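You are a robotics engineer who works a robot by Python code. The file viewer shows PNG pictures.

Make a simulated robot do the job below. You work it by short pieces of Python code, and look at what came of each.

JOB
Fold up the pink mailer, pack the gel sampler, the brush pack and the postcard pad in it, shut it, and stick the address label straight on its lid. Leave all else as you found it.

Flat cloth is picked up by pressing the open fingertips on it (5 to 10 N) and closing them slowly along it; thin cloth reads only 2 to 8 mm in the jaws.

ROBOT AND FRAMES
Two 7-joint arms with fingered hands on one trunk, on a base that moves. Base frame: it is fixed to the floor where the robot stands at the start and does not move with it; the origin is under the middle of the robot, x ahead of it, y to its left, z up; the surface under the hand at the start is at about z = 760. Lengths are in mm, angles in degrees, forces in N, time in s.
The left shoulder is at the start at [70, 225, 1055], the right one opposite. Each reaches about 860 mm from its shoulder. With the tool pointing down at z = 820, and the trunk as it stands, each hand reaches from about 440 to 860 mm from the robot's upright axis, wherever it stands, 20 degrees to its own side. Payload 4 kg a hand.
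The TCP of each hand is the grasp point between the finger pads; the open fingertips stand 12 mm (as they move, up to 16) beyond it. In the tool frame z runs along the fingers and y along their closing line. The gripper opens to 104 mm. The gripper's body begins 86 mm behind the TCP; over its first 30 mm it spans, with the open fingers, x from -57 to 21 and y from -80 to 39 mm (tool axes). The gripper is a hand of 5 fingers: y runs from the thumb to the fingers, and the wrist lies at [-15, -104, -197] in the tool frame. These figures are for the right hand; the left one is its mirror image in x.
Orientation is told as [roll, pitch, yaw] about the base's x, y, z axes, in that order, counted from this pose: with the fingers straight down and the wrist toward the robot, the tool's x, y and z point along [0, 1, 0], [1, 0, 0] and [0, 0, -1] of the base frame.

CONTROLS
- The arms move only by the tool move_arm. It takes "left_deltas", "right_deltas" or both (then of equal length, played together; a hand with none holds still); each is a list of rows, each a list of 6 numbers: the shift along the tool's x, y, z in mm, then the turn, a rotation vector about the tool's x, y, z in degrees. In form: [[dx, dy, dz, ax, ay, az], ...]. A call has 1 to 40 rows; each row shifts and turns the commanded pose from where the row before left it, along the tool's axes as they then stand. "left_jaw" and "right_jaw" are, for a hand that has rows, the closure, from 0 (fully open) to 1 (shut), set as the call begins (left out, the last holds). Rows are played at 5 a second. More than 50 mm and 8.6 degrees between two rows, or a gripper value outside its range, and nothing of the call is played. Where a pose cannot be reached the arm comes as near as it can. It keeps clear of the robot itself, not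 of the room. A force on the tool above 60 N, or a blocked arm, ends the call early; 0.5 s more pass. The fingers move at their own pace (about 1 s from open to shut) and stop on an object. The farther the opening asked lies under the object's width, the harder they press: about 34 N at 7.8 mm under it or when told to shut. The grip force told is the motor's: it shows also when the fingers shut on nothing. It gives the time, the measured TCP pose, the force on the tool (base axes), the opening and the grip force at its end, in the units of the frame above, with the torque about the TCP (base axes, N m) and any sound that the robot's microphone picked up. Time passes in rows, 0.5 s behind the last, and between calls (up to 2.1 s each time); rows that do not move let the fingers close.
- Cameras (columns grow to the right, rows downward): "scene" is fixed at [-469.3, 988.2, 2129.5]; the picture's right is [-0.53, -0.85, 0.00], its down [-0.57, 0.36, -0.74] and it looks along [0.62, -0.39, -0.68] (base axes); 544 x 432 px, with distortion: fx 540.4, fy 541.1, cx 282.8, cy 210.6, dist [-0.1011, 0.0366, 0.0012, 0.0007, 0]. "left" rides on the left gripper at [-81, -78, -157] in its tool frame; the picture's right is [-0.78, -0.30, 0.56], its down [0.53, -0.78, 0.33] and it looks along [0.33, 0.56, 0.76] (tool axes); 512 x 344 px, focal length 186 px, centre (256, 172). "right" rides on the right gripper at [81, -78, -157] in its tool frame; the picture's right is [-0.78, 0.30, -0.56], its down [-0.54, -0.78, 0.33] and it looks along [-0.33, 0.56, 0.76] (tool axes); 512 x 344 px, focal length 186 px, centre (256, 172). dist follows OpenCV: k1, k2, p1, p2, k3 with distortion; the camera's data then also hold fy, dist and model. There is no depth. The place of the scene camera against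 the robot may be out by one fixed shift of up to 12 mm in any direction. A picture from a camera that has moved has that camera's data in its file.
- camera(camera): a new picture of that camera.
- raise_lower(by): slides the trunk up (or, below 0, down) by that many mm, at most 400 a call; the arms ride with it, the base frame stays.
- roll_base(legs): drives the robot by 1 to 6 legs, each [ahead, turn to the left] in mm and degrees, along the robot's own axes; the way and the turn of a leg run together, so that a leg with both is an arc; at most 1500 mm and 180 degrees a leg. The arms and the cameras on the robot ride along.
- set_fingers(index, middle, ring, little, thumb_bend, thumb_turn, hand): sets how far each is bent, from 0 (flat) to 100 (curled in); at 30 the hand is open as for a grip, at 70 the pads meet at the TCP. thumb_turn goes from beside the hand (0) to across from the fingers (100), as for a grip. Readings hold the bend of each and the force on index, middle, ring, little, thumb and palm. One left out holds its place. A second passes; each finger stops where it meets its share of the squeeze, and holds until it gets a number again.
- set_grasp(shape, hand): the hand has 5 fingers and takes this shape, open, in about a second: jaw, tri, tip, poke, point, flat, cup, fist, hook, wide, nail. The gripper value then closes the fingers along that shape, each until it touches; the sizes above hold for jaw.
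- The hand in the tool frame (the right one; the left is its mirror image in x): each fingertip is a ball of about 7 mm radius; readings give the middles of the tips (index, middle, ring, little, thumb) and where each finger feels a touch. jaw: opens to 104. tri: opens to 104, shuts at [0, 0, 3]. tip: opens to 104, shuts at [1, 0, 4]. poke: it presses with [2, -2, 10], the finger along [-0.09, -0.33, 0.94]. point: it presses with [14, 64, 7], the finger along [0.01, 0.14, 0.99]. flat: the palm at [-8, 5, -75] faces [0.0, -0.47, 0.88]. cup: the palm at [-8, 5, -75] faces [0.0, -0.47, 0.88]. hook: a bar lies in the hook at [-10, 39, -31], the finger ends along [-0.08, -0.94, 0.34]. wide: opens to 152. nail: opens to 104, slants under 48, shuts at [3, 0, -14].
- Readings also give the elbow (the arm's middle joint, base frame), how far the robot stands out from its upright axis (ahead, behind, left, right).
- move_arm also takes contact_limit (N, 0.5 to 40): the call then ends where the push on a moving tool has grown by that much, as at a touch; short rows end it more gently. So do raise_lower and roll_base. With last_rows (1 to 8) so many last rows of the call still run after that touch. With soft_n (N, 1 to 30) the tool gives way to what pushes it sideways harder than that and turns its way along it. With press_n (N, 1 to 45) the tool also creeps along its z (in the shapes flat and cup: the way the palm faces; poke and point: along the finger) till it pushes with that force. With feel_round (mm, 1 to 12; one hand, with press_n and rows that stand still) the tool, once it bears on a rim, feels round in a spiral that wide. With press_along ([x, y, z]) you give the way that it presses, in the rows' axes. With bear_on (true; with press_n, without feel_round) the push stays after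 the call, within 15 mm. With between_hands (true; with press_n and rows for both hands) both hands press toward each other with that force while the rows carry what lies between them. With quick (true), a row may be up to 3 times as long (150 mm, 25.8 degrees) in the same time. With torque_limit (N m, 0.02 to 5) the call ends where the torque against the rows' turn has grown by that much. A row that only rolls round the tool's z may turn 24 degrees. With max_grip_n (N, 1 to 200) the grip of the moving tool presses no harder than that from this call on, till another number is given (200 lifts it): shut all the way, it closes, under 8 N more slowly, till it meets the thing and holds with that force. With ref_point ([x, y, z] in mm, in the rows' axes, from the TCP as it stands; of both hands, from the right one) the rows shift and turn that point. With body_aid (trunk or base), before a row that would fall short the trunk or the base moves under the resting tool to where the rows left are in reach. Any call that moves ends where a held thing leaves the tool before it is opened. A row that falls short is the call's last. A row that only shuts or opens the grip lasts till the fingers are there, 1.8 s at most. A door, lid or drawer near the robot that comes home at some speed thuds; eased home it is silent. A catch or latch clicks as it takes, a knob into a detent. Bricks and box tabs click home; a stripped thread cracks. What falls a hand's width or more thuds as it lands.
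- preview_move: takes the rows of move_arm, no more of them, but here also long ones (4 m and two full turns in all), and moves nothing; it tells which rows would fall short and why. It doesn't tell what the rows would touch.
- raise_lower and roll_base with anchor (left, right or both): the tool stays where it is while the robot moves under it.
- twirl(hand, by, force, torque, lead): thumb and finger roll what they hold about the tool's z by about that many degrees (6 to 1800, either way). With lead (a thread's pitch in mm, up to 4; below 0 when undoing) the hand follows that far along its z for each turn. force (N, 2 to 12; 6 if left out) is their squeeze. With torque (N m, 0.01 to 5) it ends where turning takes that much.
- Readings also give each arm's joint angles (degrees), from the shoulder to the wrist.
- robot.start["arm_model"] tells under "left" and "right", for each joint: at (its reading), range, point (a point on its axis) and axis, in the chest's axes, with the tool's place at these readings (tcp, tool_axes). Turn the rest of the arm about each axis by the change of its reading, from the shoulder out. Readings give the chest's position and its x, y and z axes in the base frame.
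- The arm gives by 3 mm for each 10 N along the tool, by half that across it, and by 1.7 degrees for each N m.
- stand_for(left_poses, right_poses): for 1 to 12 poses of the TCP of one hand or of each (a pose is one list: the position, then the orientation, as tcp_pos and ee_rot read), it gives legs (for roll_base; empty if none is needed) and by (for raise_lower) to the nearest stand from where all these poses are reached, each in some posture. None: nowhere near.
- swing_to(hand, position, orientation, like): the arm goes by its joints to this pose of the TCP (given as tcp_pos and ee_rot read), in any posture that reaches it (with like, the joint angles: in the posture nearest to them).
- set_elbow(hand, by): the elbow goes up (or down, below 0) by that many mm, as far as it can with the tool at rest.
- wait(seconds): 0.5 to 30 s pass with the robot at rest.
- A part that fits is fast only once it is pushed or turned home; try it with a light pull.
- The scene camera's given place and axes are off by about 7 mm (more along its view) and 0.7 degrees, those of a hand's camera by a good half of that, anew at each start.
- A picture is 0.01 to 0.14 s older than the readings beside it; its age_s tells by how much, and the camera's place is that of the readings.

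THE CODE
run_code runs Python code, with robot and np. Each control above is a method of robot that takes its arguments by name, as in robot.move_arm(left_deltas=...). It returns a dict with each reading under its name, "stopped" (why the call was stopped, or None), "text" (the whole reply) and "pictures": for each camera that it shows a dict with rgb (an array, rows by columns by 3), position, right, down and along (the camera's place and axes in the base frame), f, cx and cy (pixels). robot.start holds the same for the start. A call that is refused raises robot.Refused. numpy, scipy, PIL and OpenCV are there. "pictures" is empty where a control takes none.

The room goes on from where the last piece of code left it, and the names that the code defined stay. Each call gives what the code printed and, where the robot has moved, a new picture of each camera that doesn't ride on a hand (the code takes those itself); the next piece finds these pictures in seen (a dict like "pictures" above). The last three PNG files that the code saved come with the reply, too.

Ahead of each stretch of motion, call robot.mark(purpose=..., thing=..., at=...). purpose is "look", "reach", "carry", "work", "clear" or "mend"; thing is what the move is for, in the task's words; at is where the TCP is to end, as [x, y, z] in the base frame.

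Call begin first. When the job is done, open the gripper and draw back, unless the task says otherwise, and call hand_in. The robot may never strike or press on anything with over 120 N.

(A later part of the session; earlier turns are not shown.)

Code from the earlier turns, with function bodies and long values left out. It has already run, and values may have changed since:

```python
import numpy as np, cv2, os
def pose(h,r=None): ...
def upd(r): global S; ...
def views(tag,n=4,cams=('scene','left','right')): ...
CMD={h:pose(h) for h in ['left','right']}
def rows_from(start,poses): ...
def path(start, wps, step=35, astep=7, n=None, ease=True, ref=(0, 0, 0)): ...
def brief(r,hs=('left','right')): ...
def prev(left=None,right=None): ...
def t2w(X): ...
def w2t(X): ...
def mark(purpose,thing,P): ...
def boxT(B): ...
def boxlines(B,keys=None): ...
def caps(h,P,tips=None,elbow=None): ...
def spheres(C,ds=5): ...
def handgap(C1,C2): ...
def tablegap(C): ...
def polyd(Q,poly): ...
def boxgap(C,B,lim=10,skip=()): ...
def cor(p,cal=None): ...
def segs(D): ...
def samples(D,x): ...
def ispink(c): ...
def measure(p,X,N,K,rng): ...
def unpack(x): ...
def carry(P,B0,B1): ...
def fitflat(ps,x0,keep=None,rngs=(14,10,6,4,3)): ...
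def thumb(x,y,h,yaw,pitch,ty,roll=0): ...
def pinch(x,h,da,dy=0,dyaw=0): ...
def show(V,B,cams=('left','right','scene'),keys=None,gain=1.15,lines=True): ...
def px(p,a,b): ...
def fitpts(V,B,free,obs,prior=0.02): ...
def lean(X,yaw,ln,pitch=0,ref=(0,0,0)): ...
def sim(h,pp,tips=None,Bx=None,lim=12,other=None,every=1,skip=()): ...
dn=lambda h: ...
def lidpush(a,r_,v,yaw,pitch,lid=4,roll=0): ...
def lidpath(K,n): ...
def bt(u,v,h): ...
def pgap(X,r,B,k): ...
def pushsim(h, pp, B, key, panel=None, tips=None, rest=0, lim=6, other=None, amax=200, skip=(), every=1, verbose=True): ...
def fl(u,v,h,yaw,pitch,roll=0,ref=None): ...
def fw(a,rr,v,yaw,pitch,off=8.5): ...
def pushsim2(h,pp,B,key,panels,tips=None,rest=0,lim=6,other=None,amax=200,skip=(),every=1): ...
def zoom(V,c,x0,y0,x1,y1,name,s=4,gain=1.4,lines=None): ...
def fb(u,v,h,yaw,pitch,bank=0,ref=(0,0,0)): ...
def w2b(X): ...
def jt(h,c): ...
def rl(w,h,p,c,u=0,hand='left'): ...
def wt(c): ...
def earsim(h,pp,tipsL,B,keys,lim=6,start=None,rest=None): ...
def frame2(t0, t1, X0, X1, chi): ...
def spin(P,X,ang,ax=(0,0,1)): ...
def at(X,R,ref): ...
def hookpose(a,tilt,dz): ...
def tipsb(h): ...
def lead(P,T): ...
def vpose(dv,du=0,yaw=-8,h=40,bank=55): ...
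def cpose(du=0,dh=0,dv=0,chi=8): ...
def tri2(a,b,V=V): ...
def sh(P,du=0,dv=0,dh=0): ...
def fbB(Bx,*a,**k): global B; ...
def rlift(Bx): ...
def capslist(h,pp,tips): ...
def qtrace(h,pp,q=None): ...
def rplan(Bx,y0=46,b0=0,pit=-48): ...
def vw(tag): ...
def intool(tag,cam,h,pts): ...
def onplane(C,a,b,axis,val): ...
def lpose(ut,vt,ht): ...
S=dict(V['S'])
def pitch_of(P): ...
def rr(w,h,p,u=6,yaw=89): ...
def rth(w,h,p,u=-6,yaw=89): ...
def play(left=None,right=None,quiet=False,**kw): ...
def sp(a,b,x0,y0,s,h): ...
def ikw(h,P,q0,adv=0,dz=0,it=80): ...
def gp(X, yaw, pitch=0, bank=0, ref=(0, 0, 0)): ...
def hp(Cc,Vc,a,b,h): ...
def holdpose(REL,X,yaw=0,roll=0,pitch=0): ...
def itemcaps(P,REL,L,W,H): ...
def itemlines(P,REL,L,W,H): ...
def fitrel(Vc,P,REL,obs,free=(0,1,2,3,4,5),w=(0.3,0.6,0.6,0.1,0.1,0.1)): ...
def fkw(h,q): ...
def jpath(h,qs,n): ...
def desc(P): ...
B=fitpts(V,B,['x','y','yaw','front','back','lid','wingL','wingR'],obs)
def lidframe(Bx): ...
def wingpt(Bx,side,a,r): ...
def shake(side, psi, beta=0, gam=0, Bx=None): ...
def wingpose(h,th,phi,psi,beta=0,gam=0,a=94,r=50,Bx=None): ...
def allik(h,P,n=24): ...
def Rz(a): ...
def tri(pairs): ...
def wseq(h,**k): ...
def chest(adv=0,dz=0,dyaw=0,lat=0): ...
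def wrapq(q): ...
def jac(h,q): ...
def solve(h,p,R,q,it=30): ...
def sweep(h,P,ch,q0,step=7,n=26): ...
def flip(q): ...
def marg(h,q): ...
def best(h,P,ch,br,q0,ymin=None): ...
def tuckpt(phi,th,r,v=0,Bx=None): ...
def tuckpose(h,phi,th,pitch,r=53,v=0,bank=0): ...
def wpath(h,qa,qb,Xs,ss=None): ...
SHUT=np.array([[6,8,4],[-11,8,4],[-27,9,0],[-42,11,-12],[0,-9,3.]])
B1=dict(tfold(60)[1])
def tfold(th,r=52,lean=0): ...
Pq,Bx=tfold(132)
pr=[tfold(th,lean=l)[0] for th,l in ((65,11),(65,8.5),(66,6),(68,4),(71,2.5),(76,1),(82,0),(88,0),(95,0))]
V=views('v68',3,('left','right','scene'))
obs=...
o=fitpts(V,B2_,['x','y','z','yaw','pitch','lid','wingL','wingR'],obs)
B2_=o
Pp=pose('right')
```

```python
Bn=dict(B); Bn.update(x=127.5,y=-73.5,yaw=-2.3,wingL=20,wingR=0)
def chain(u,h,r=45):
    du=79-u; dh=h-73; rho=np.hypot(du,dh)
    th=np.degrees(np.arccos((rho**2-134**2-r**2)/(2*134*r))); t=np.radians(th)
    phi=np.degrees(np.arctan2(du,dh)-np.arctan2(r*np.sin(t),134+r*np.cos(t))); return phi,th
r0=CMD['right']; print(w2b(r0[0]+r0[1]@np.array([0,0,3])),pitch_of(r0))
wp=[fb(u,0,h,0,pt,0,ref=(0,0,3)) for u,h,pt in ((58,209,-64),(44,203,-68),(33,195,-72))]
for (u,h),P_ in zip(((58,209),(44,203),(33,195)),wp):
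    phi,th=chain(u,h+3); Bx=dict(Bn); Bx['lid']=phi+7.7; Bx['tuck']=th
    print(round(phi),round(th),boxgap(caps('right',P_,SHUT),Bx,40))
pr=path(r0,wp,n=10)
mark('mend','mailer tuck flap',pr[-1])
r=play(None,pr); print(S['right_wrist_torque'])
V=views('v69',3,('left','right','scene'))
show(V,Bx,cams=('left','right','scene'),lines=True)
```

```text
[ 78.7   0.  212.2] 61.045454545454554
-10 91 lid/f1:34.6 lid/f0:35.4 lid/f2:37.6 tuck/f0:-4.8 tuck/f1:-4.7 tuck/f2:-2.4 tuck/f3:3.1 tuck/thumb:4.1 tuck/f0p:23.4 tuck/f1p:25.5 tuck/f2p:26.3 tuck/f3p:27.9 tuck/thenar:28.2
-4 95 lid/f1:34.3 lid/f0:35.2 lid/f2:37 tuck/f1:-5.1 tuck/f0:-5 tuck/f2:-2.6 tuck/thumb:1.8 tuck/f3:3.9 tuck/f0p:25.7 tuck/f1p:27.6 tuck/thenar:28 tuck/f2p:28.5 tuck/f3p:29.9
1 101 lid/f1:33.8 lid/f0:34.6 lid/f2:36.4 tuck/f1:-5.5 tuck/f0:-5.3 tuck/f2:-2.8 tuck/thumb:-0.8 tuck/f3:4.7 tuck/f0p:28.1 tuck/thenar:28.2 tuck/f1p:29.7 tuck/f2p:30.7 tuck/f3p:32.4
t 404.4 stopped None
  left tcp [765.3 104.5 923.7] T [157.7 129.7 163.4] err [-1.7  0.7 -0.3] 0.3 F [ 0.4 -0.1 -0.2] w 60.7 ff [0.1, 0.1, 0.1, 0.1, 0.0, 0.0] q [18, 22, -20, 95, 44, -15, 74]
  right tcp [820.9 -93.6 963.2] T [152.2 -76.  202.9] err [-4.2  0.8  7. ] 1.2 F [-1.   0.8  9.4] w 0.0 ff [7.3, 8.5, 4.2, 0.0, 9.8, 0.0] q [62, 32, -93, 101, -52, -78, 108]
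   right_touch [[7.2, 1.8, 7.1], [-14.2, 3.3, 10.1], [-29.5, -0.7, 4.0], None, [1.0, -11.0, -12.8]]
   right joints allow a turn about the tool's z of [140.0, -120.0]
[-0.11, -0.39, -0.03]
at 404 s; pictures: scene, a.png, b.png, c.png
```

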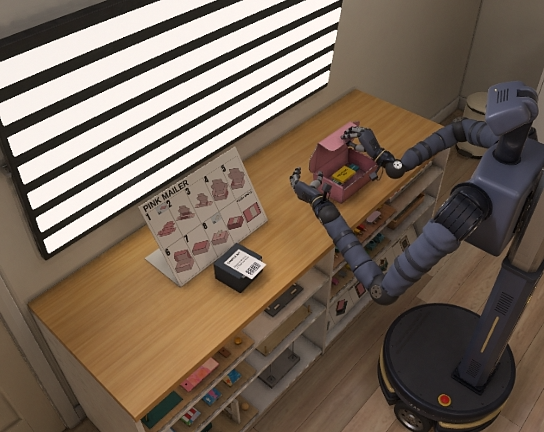

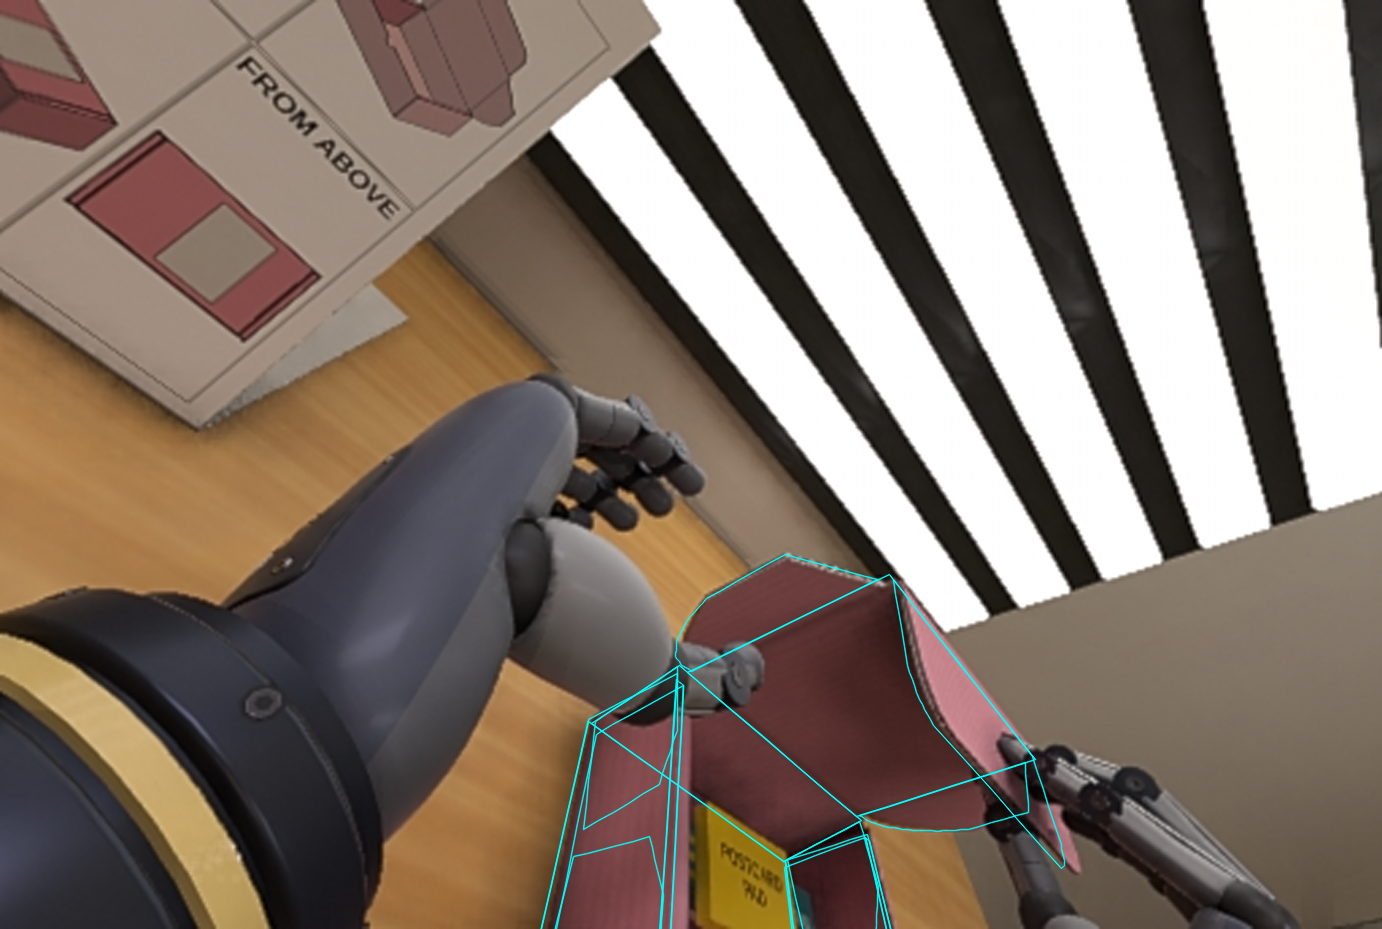

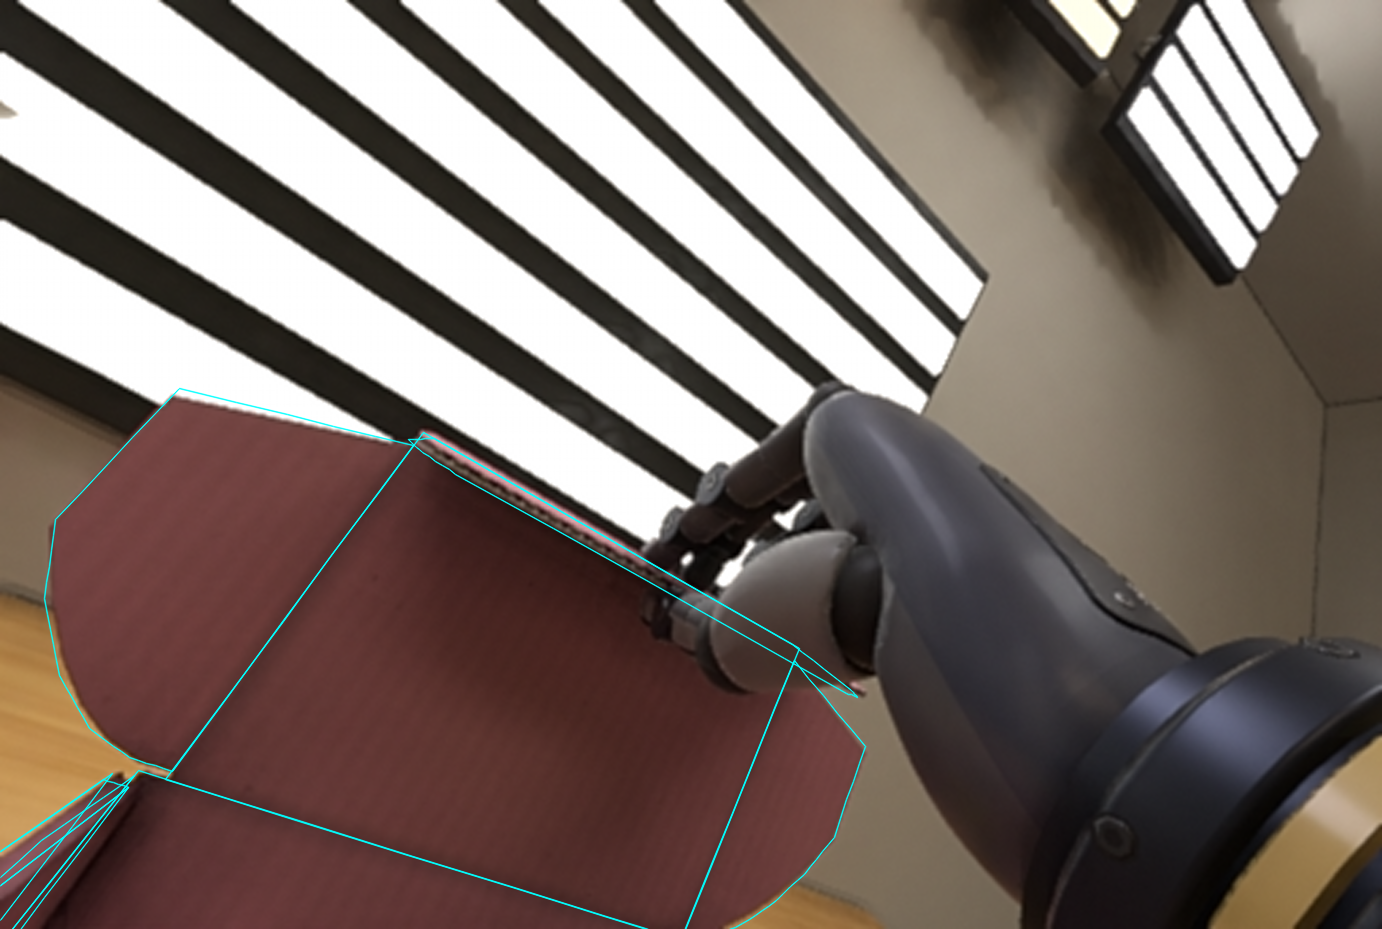

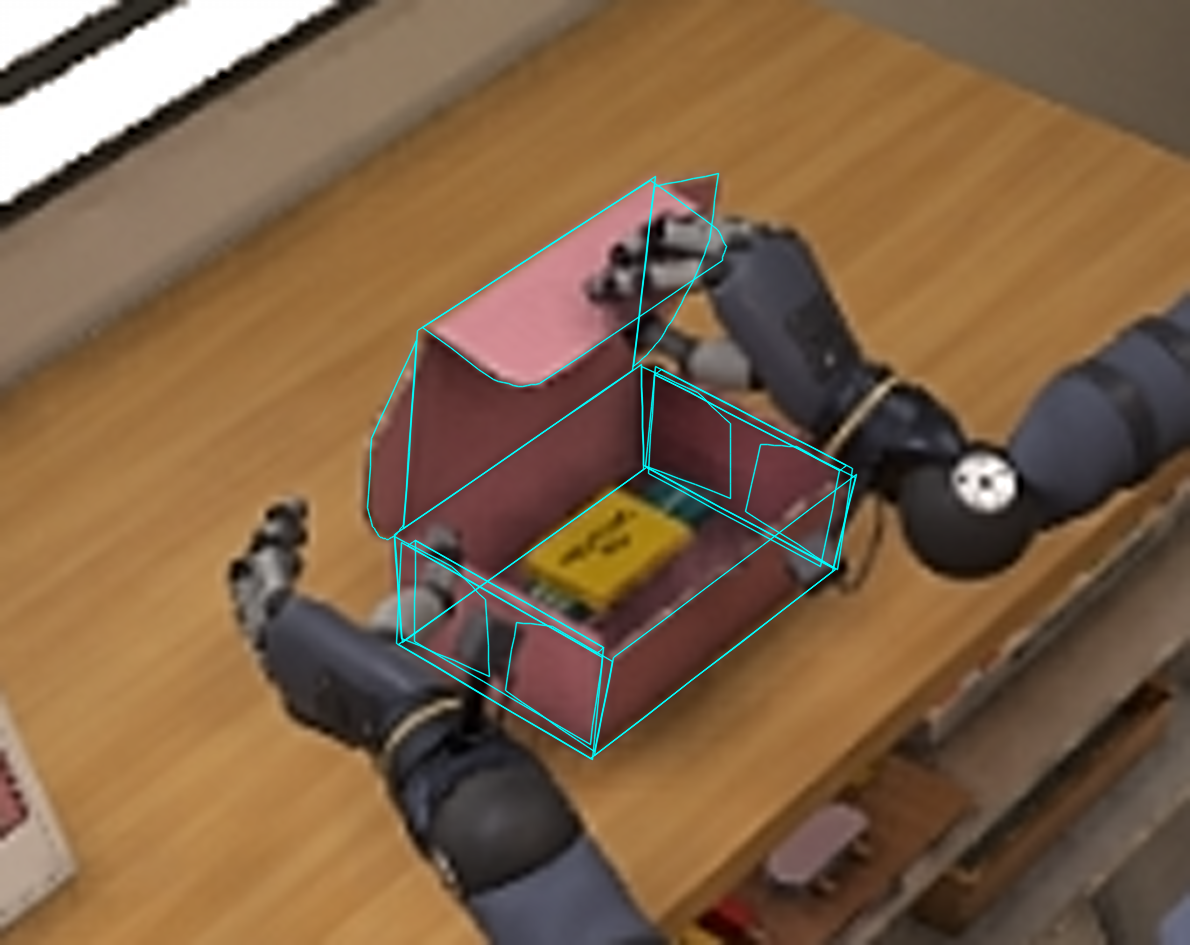

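```python
B.update(x=127.8,y=-73.5,yaw=-2.4,wingL=20,wingR=0)
mark('work','mailer tuck flap',CMD['right'])
r=robot.set_fingers(thumb_bend=38,hand='right'); upd(r); brief(r,('right',))
print(S['right_fingertips'],S['right_bend'])
V=views('v70',3,('left','scene'))
show(V,Bx,cams=('left','scene'),lines=True)
```

```text
t 405.7 stopped None
  right tcp [823.7 -94.6 959.2] T [154.6 -77.8 198.9] err [-1.8 -1.   3. ] 0.3 F [-0.9 -0.   4.3] w 36.3 ff [2.1, 0.6, 1.2, 0.0, 0.1, 0.0] q [62, 32, -93, 101, -51, -78, 108]
   left_mean force [-0.24, -0.22, -0.22]
   right_mean force [-1.22, -0.03, 5.17]
   right_touch [[6.9, 1.9, 8.4], [-12.6, 3.2, 9.0], [-29.4, 0.3, 5.2], None, None]
[[6.9, 5.9, 4.8], [-10.9, 6.9, 2.9], [-28.9, 4.3, 0.9], [-43.2, 7.9, -12.9], [-5.2, -43.8, 4.0]] [66.0, 70.0, 70.0, 71.0, 34.0, 100.0]
at 406 s; pictures: scene, a.png, b.png
```

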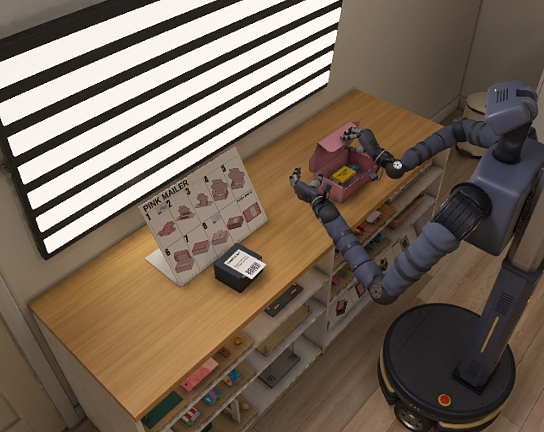

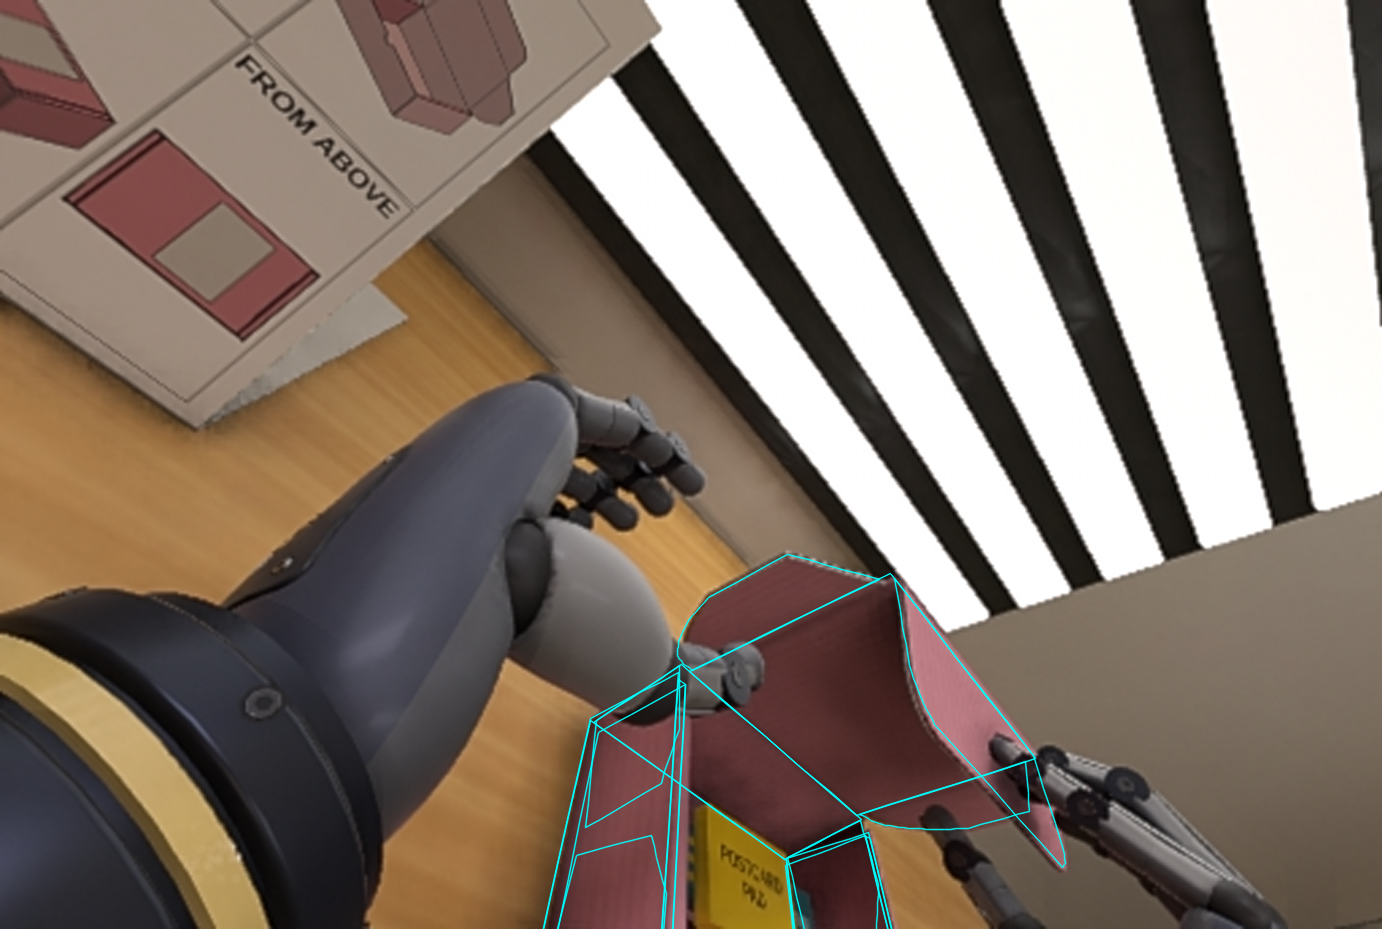

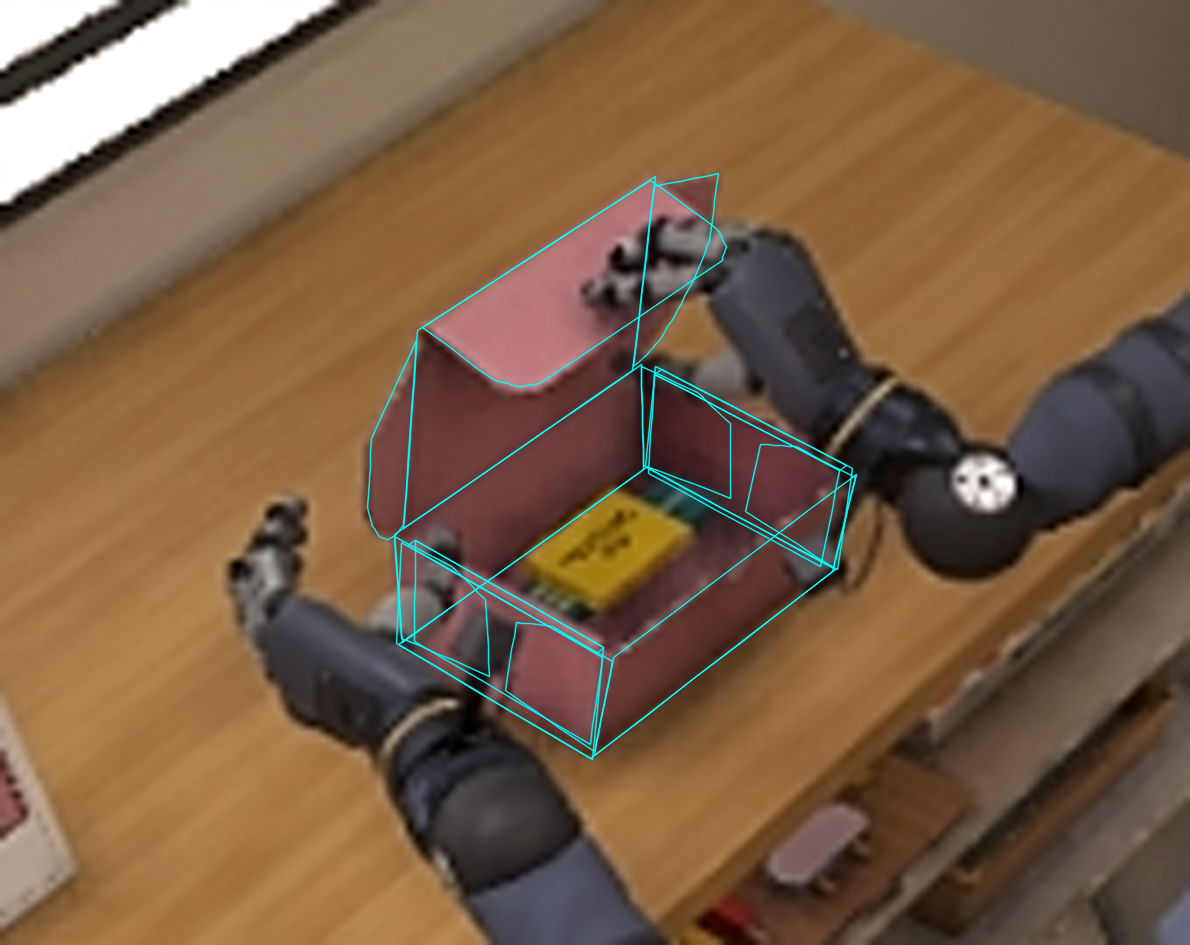

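```python
r0=CMD['right']; TRp=np.array(S['right_fingertips'])
A1=sh(r0,-4,0,-22); Bx=dict(B); Bx['lid']=12; Bx['tuck']=128
print(boxgap(caps('right',A1,TRp),Bx,30))
pr=path(r0,[A1],n=6)+[A1]
mark('work','mailer tuck flap',A1)
r=play(None,pr); print(S['right_wrist_torque'])
V=views('v71',3,('left','scene'))
show(V,Bx,cams=('left','scene'),lines=True)
```

```text
tuck/f0:-4.7 tuck/f2:-3.4 tuck/f1:-3.2 tuck/f3:9.8 tuck/thumb:21.6
t 407.3 stopped None
  left tcp [765.3 104.8 921.8] T [157.8 130.  161.5] err [-1.7  1.  -2.2] 0.3 F [-0.2 -0.3 -0.9] w 60.7 ff [0.0, 0.0, 0.0, 0.1, 0.1, 0.0] q [18, 22, -20, 95, 44, -15, 74]
  right tcp [817.9 -94.3 936.4] T [149.2 -75.8 176.1] err [-3.3  0.9  2.2] 0.4 F [-1.4  0.4  3.7] w 42.6 ff [0.8, 2.8, 0.0, 0.0, 0.0, 0.0] q [60, 31, -95, 99, -53, -79, 110]
   right_touch [[6.9, 2.8, 9.7], [-15.2, 7.0, 12.4], None, None, None]
   right joints allow a turn about the tool's z of [140.0, -120.0]
[-0.04, -0.01, 0.0]
at 407 s; pictures: scene, a.png, b.png
```

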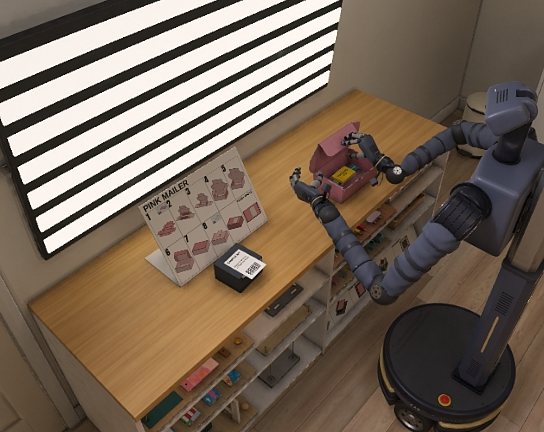

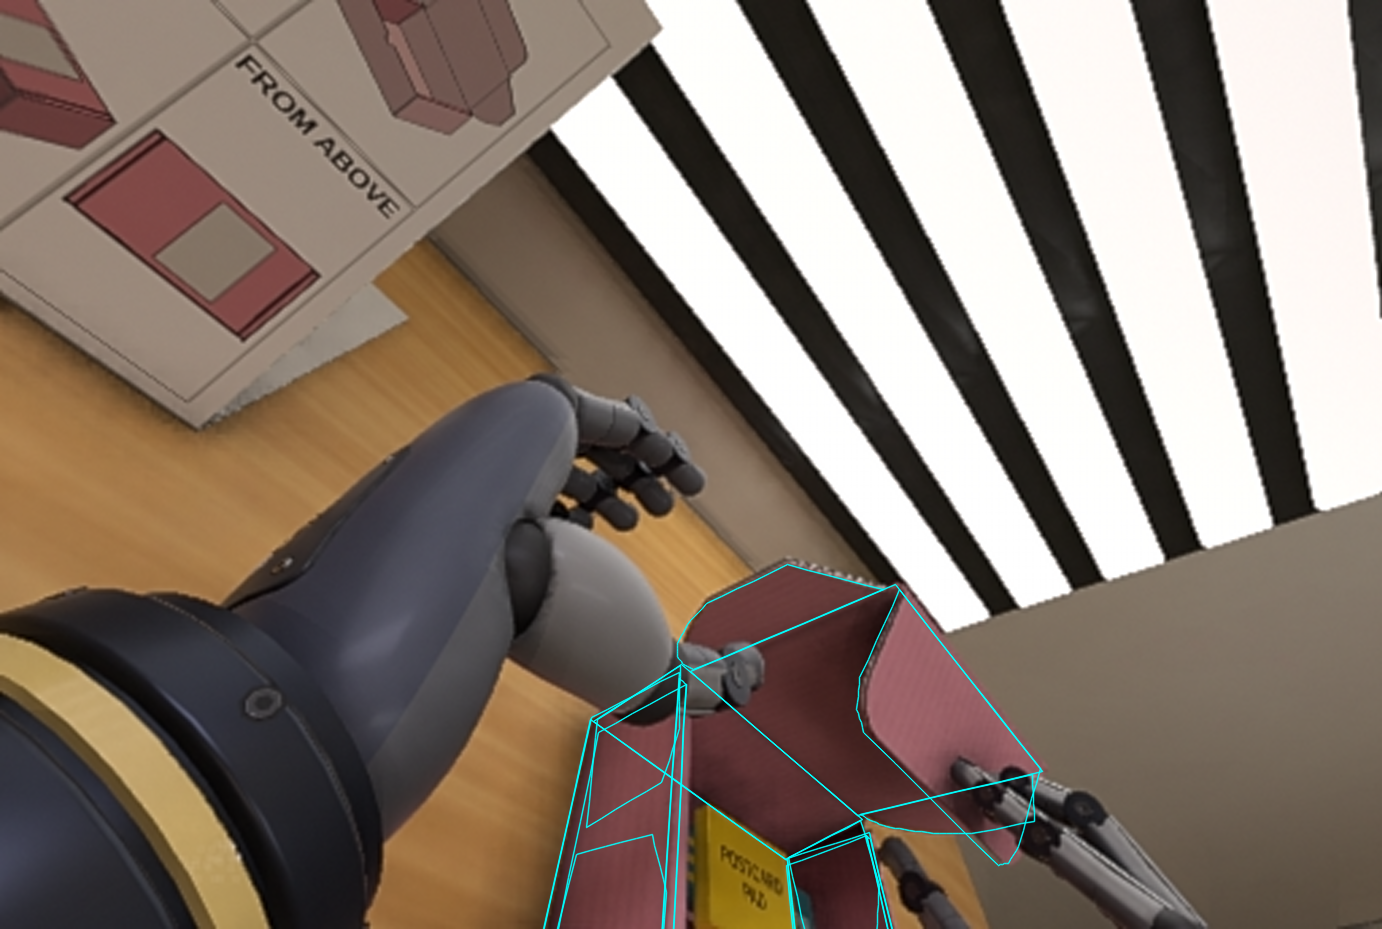

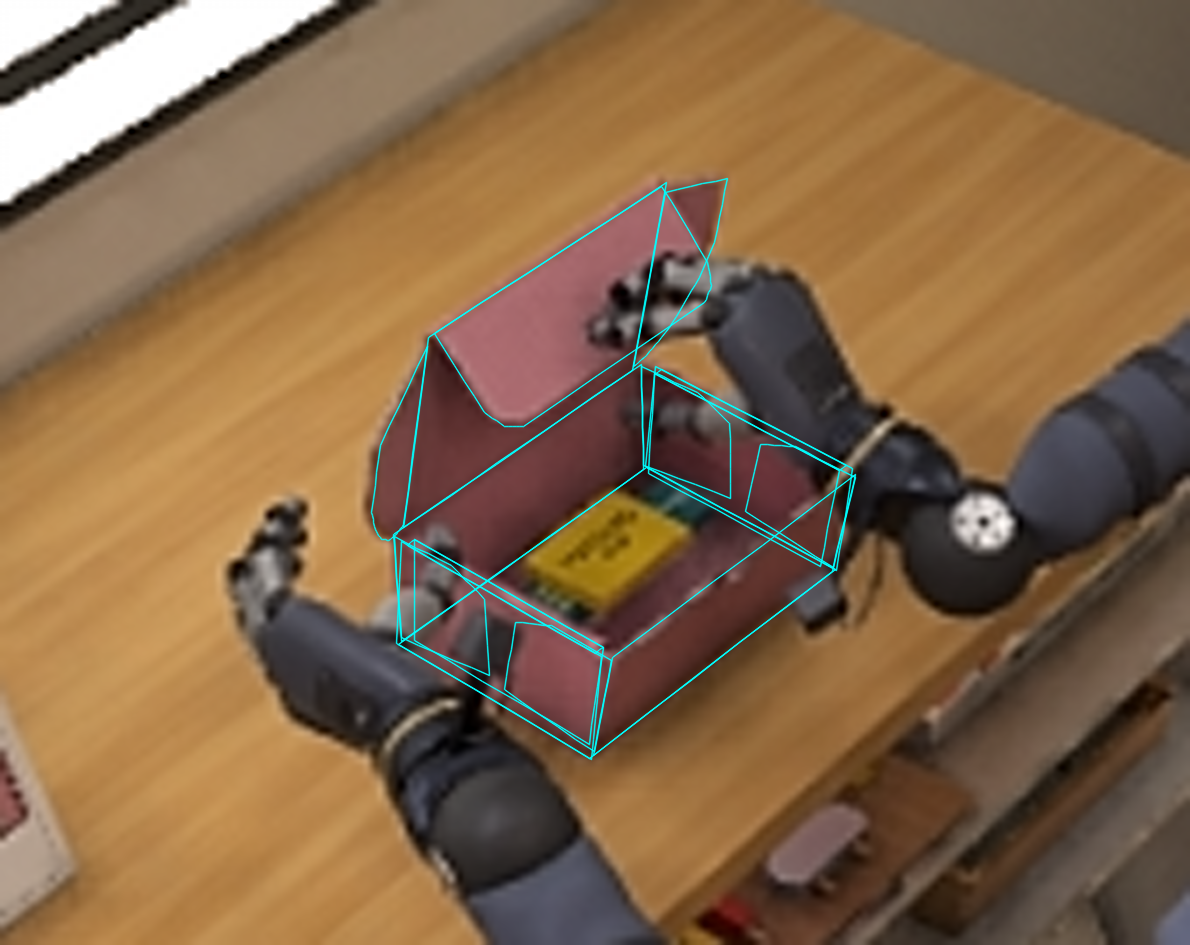

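```python
B['lid']=7.5; B['tuck']=58; B['wingL']=20; B['wingR']=0
r0=CMD['right']
def wseq2(h,th0,psi0,psi1=24,n=5,phis=(15,30,45),**k):
    return [wingpose(h,th0+(98-th0)*s,0,psi0+(psi1-psi0)*s,**k)[0] for s in np.linspace(0,1,n)]+[wingpose(h,98,f,psi1,**k)[0] for f in phis]
WR=wseq2('right',0,70); WL=wseq2('left',20,62)
RPRE=(WR[0][0]-WR[0][1][:,2]*60,WR[0][1])
a=[sh(r0,5,0,30),sh(r0,10,0,58),sh(r0,-16,0,82)]
oris=path(r0,[RPRE],n=10,ease=False)
b=[(t2w([95,-130,256]),oris[1][1]),(t2w([95,-225,225]),oris[4][1]),(t2w([135,-290,180]),oris[8][1]),RPRE]
pr=path(r0,a,n=8)+path(a[-1],b,n=17)
rw=np.array(rows_from(r0,pr)); print(np.linalg.norm(rw[:,:3],axis=1).max(),np.linalg.norm(rw[:,3:],axis=1).max())
for P_ in pr[6:]: print(np.round(w2t(P_[0])),boxgap(caps('right',P_,TRp),B,20))
r=prev(None,pr+WR)
r=prev(WL,None)
```

```text
24.4824427639936 6.486014864264411
[143. -76. 253.] tuck/f0:5.3 tuck/f2:5.4 tuck/f1:6.9 tuck/f3:17.3
[136. -76. 256.] tuck/f0:10.4 tuck/f2:11.2 tuck/f1:12
[129. -83. 256.] tuck/f0:14.6 tuck/f2:14.7 tuck/f1:15.4
[116. -96. 256.] 
[ 103. -114.  256.] 
[  94. -132.  256.] 
[  90. -154.  253.] 
[  89. -177.  246.] 
[  91. -199.  237.] 
[  93. -218.  229.] 
[  97. -232.  222.] 
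[ 100. -245.  215.] 
[ 104. -258.  208.] 
[ 109. -269.  201.] 
[ 116. -279.  194.] 
[ 126. -286.  186.] 
[ 141. -291.  177.] 
[ 164. -289.  168.] 
[ 177. -287.  164.] 
preview 33 rows: every row is in reach
right fingertips at the last pose, as now bent (base frame): [[804.0, -201.0, 868.0], [805.0, -204.0, 850.0], [800.0, -202.0, 832.0], [791.0, -213.0, 819.0], [767.0, -158.0, 856.0]]
preview 8 rows: every row is in reach
left fingertips at the last pose, as now bent (base frame): [[755.0, 25.0, 866.0], [755.0, 25.0, 849.0], [751.0, 25.0, 832.0], [739.0, 30.0, 818.0], [742.0, -49.0, 860.0]]
at 407 s; pictures: scene
```

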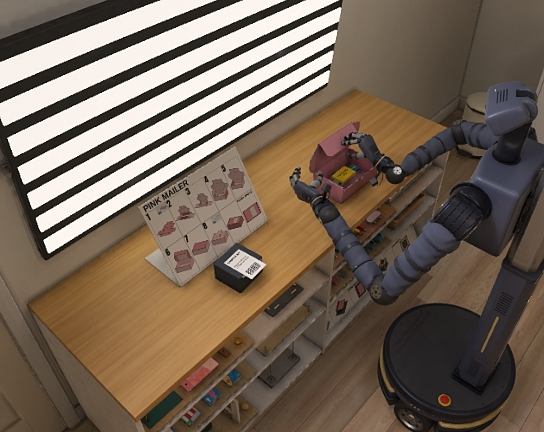

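```python
mark('clear','mailer tuck flap',pr[8])
r=play(None,pr[:9],quiet=True)
V=views('v72',2,('left',))
mark('reach','mailer wings',pr[-1])
r=play(None,pr[9:],right_jaw=0.6,max_grip_n=16)
V=views('v73',3,('left','right','scene'))
show(V,B,lines=True)
```

```text
t 413.5 stopped None
  left tcp [765.4 105.2 921.8] T [158.  130.3 161.5] err [-1.4  1.4 -2.2] 0.4 F [ 0.4 -0.  -0.1] w 60.7 ff [0.1, 0.1, 0.1, 0.0, 0.0, 0.0] q [18, 22, -20, 95, 44, -15, 74]
  right tcp [ 908.1 -287.6  923.2] T [ 178.2 -287.1  162.9] err [ 1.1 -0.2 -0.8] 0.3 F [0.4 0.1 0.1] w 59.7 ff [0.1, 0.0, 0.0, 0.0, 0.0, 0.1] q [29, 50, -33, 76, -20, 22, 166]
   right joints allow a turn about the tool's z of [10.0, -60.0]
at 414 s; pictures: scene, a.png, b.png, c.png
```

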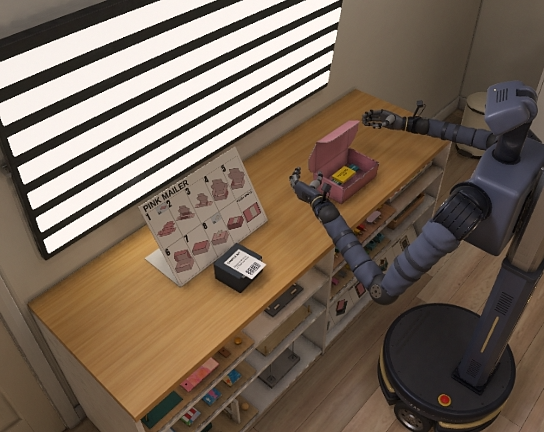

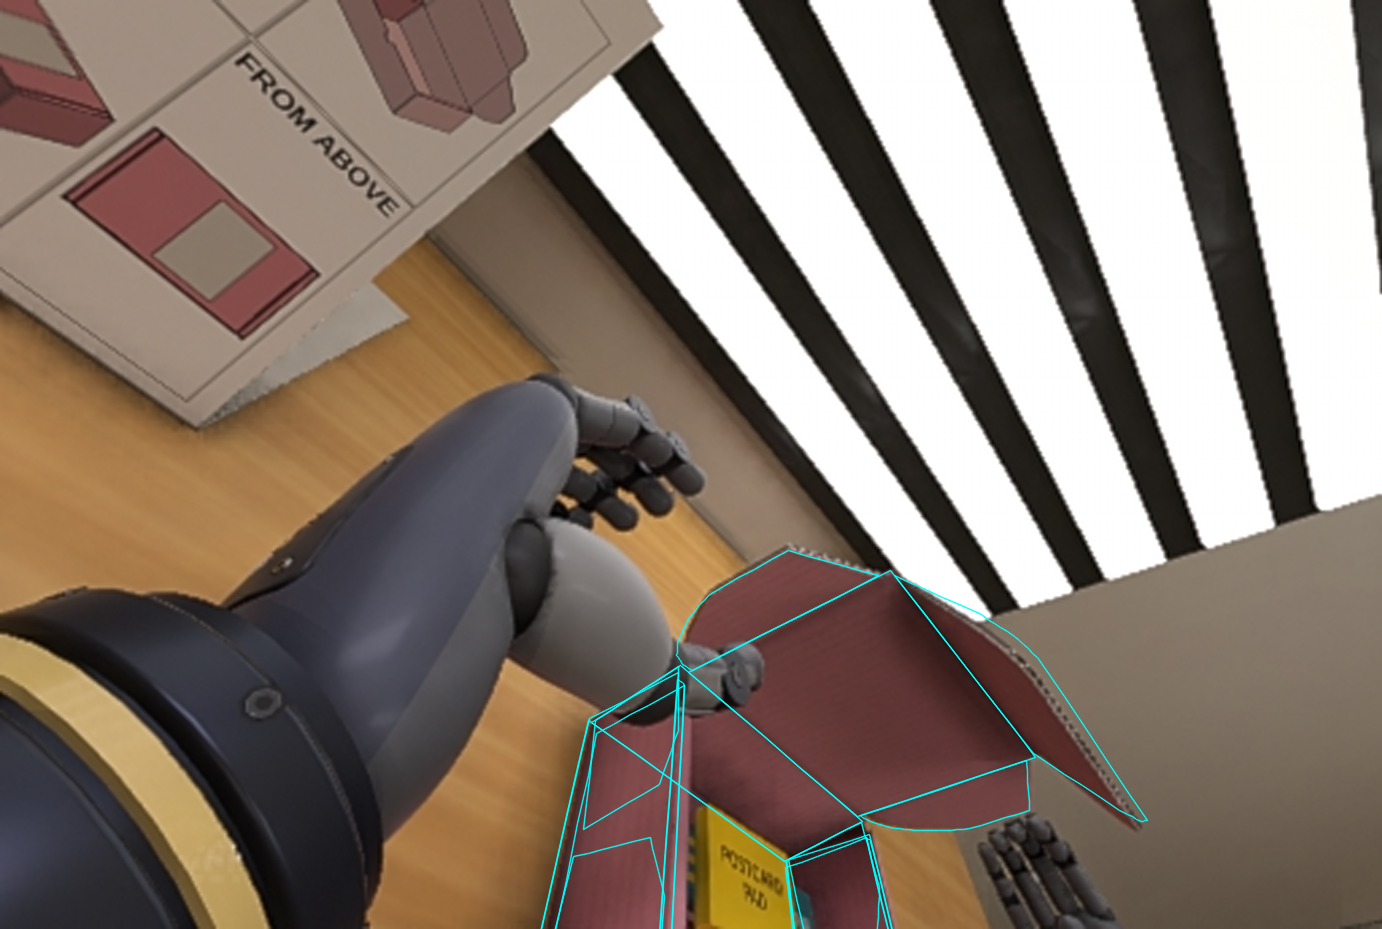

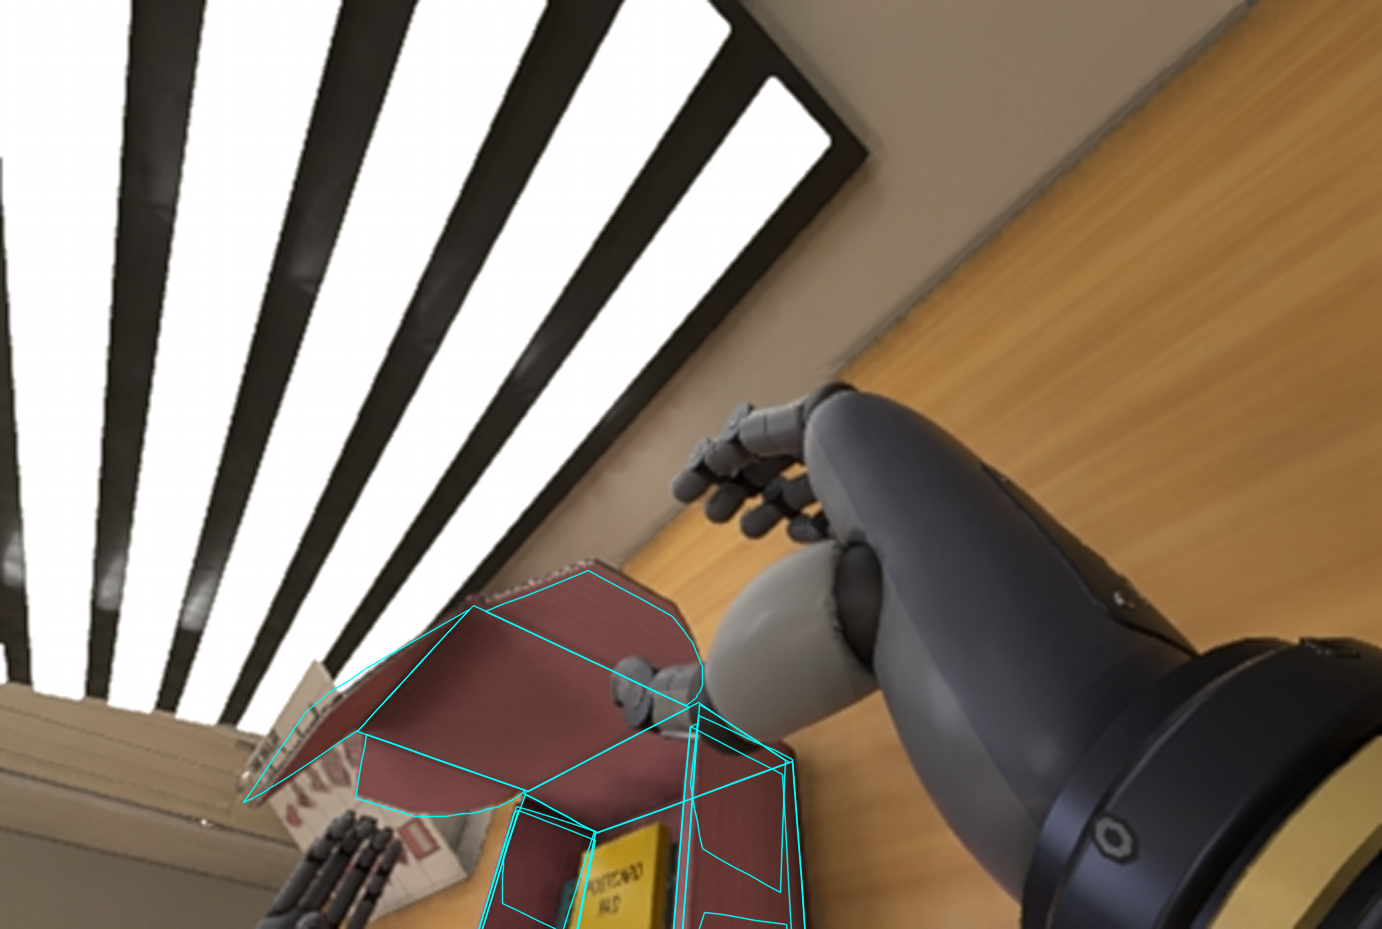

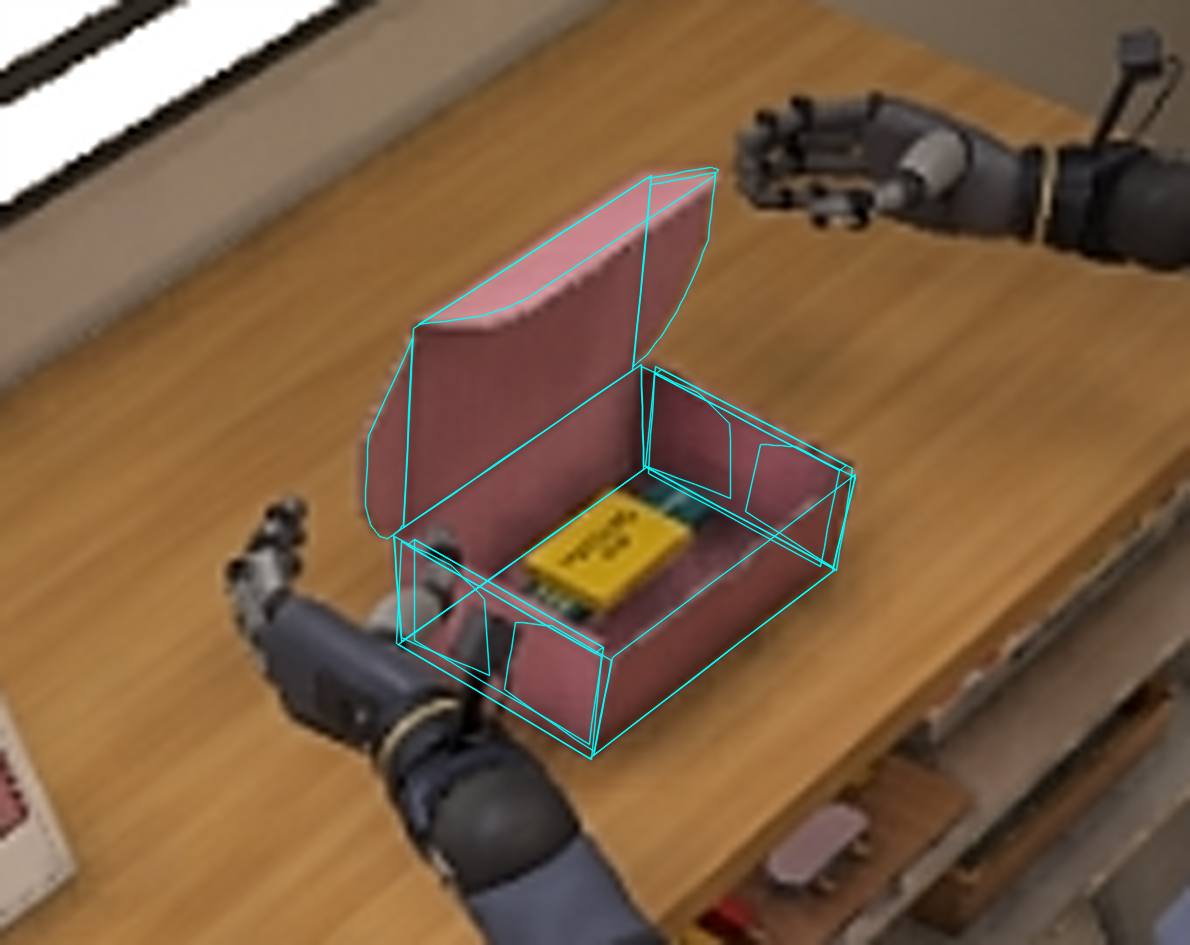

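```python
zoom(V,'left',540,500,1180,920,'a.png',s=6,gain=1.6)
zoom(V,'right',220,520,860,920,'b.png',s=6,gain=1.6)
```

```text
at 414 s; pictures: none, as the robot has not moved
```

```python
zoom(V,'left',540,500,1180,920,'a.png',s=2,gain=1.6)
zoom(V,'right',220,520,860,920,'b.png',s=2,gain=1.6)
```

```text
at 414 s; pictures: a.png, b.png
```

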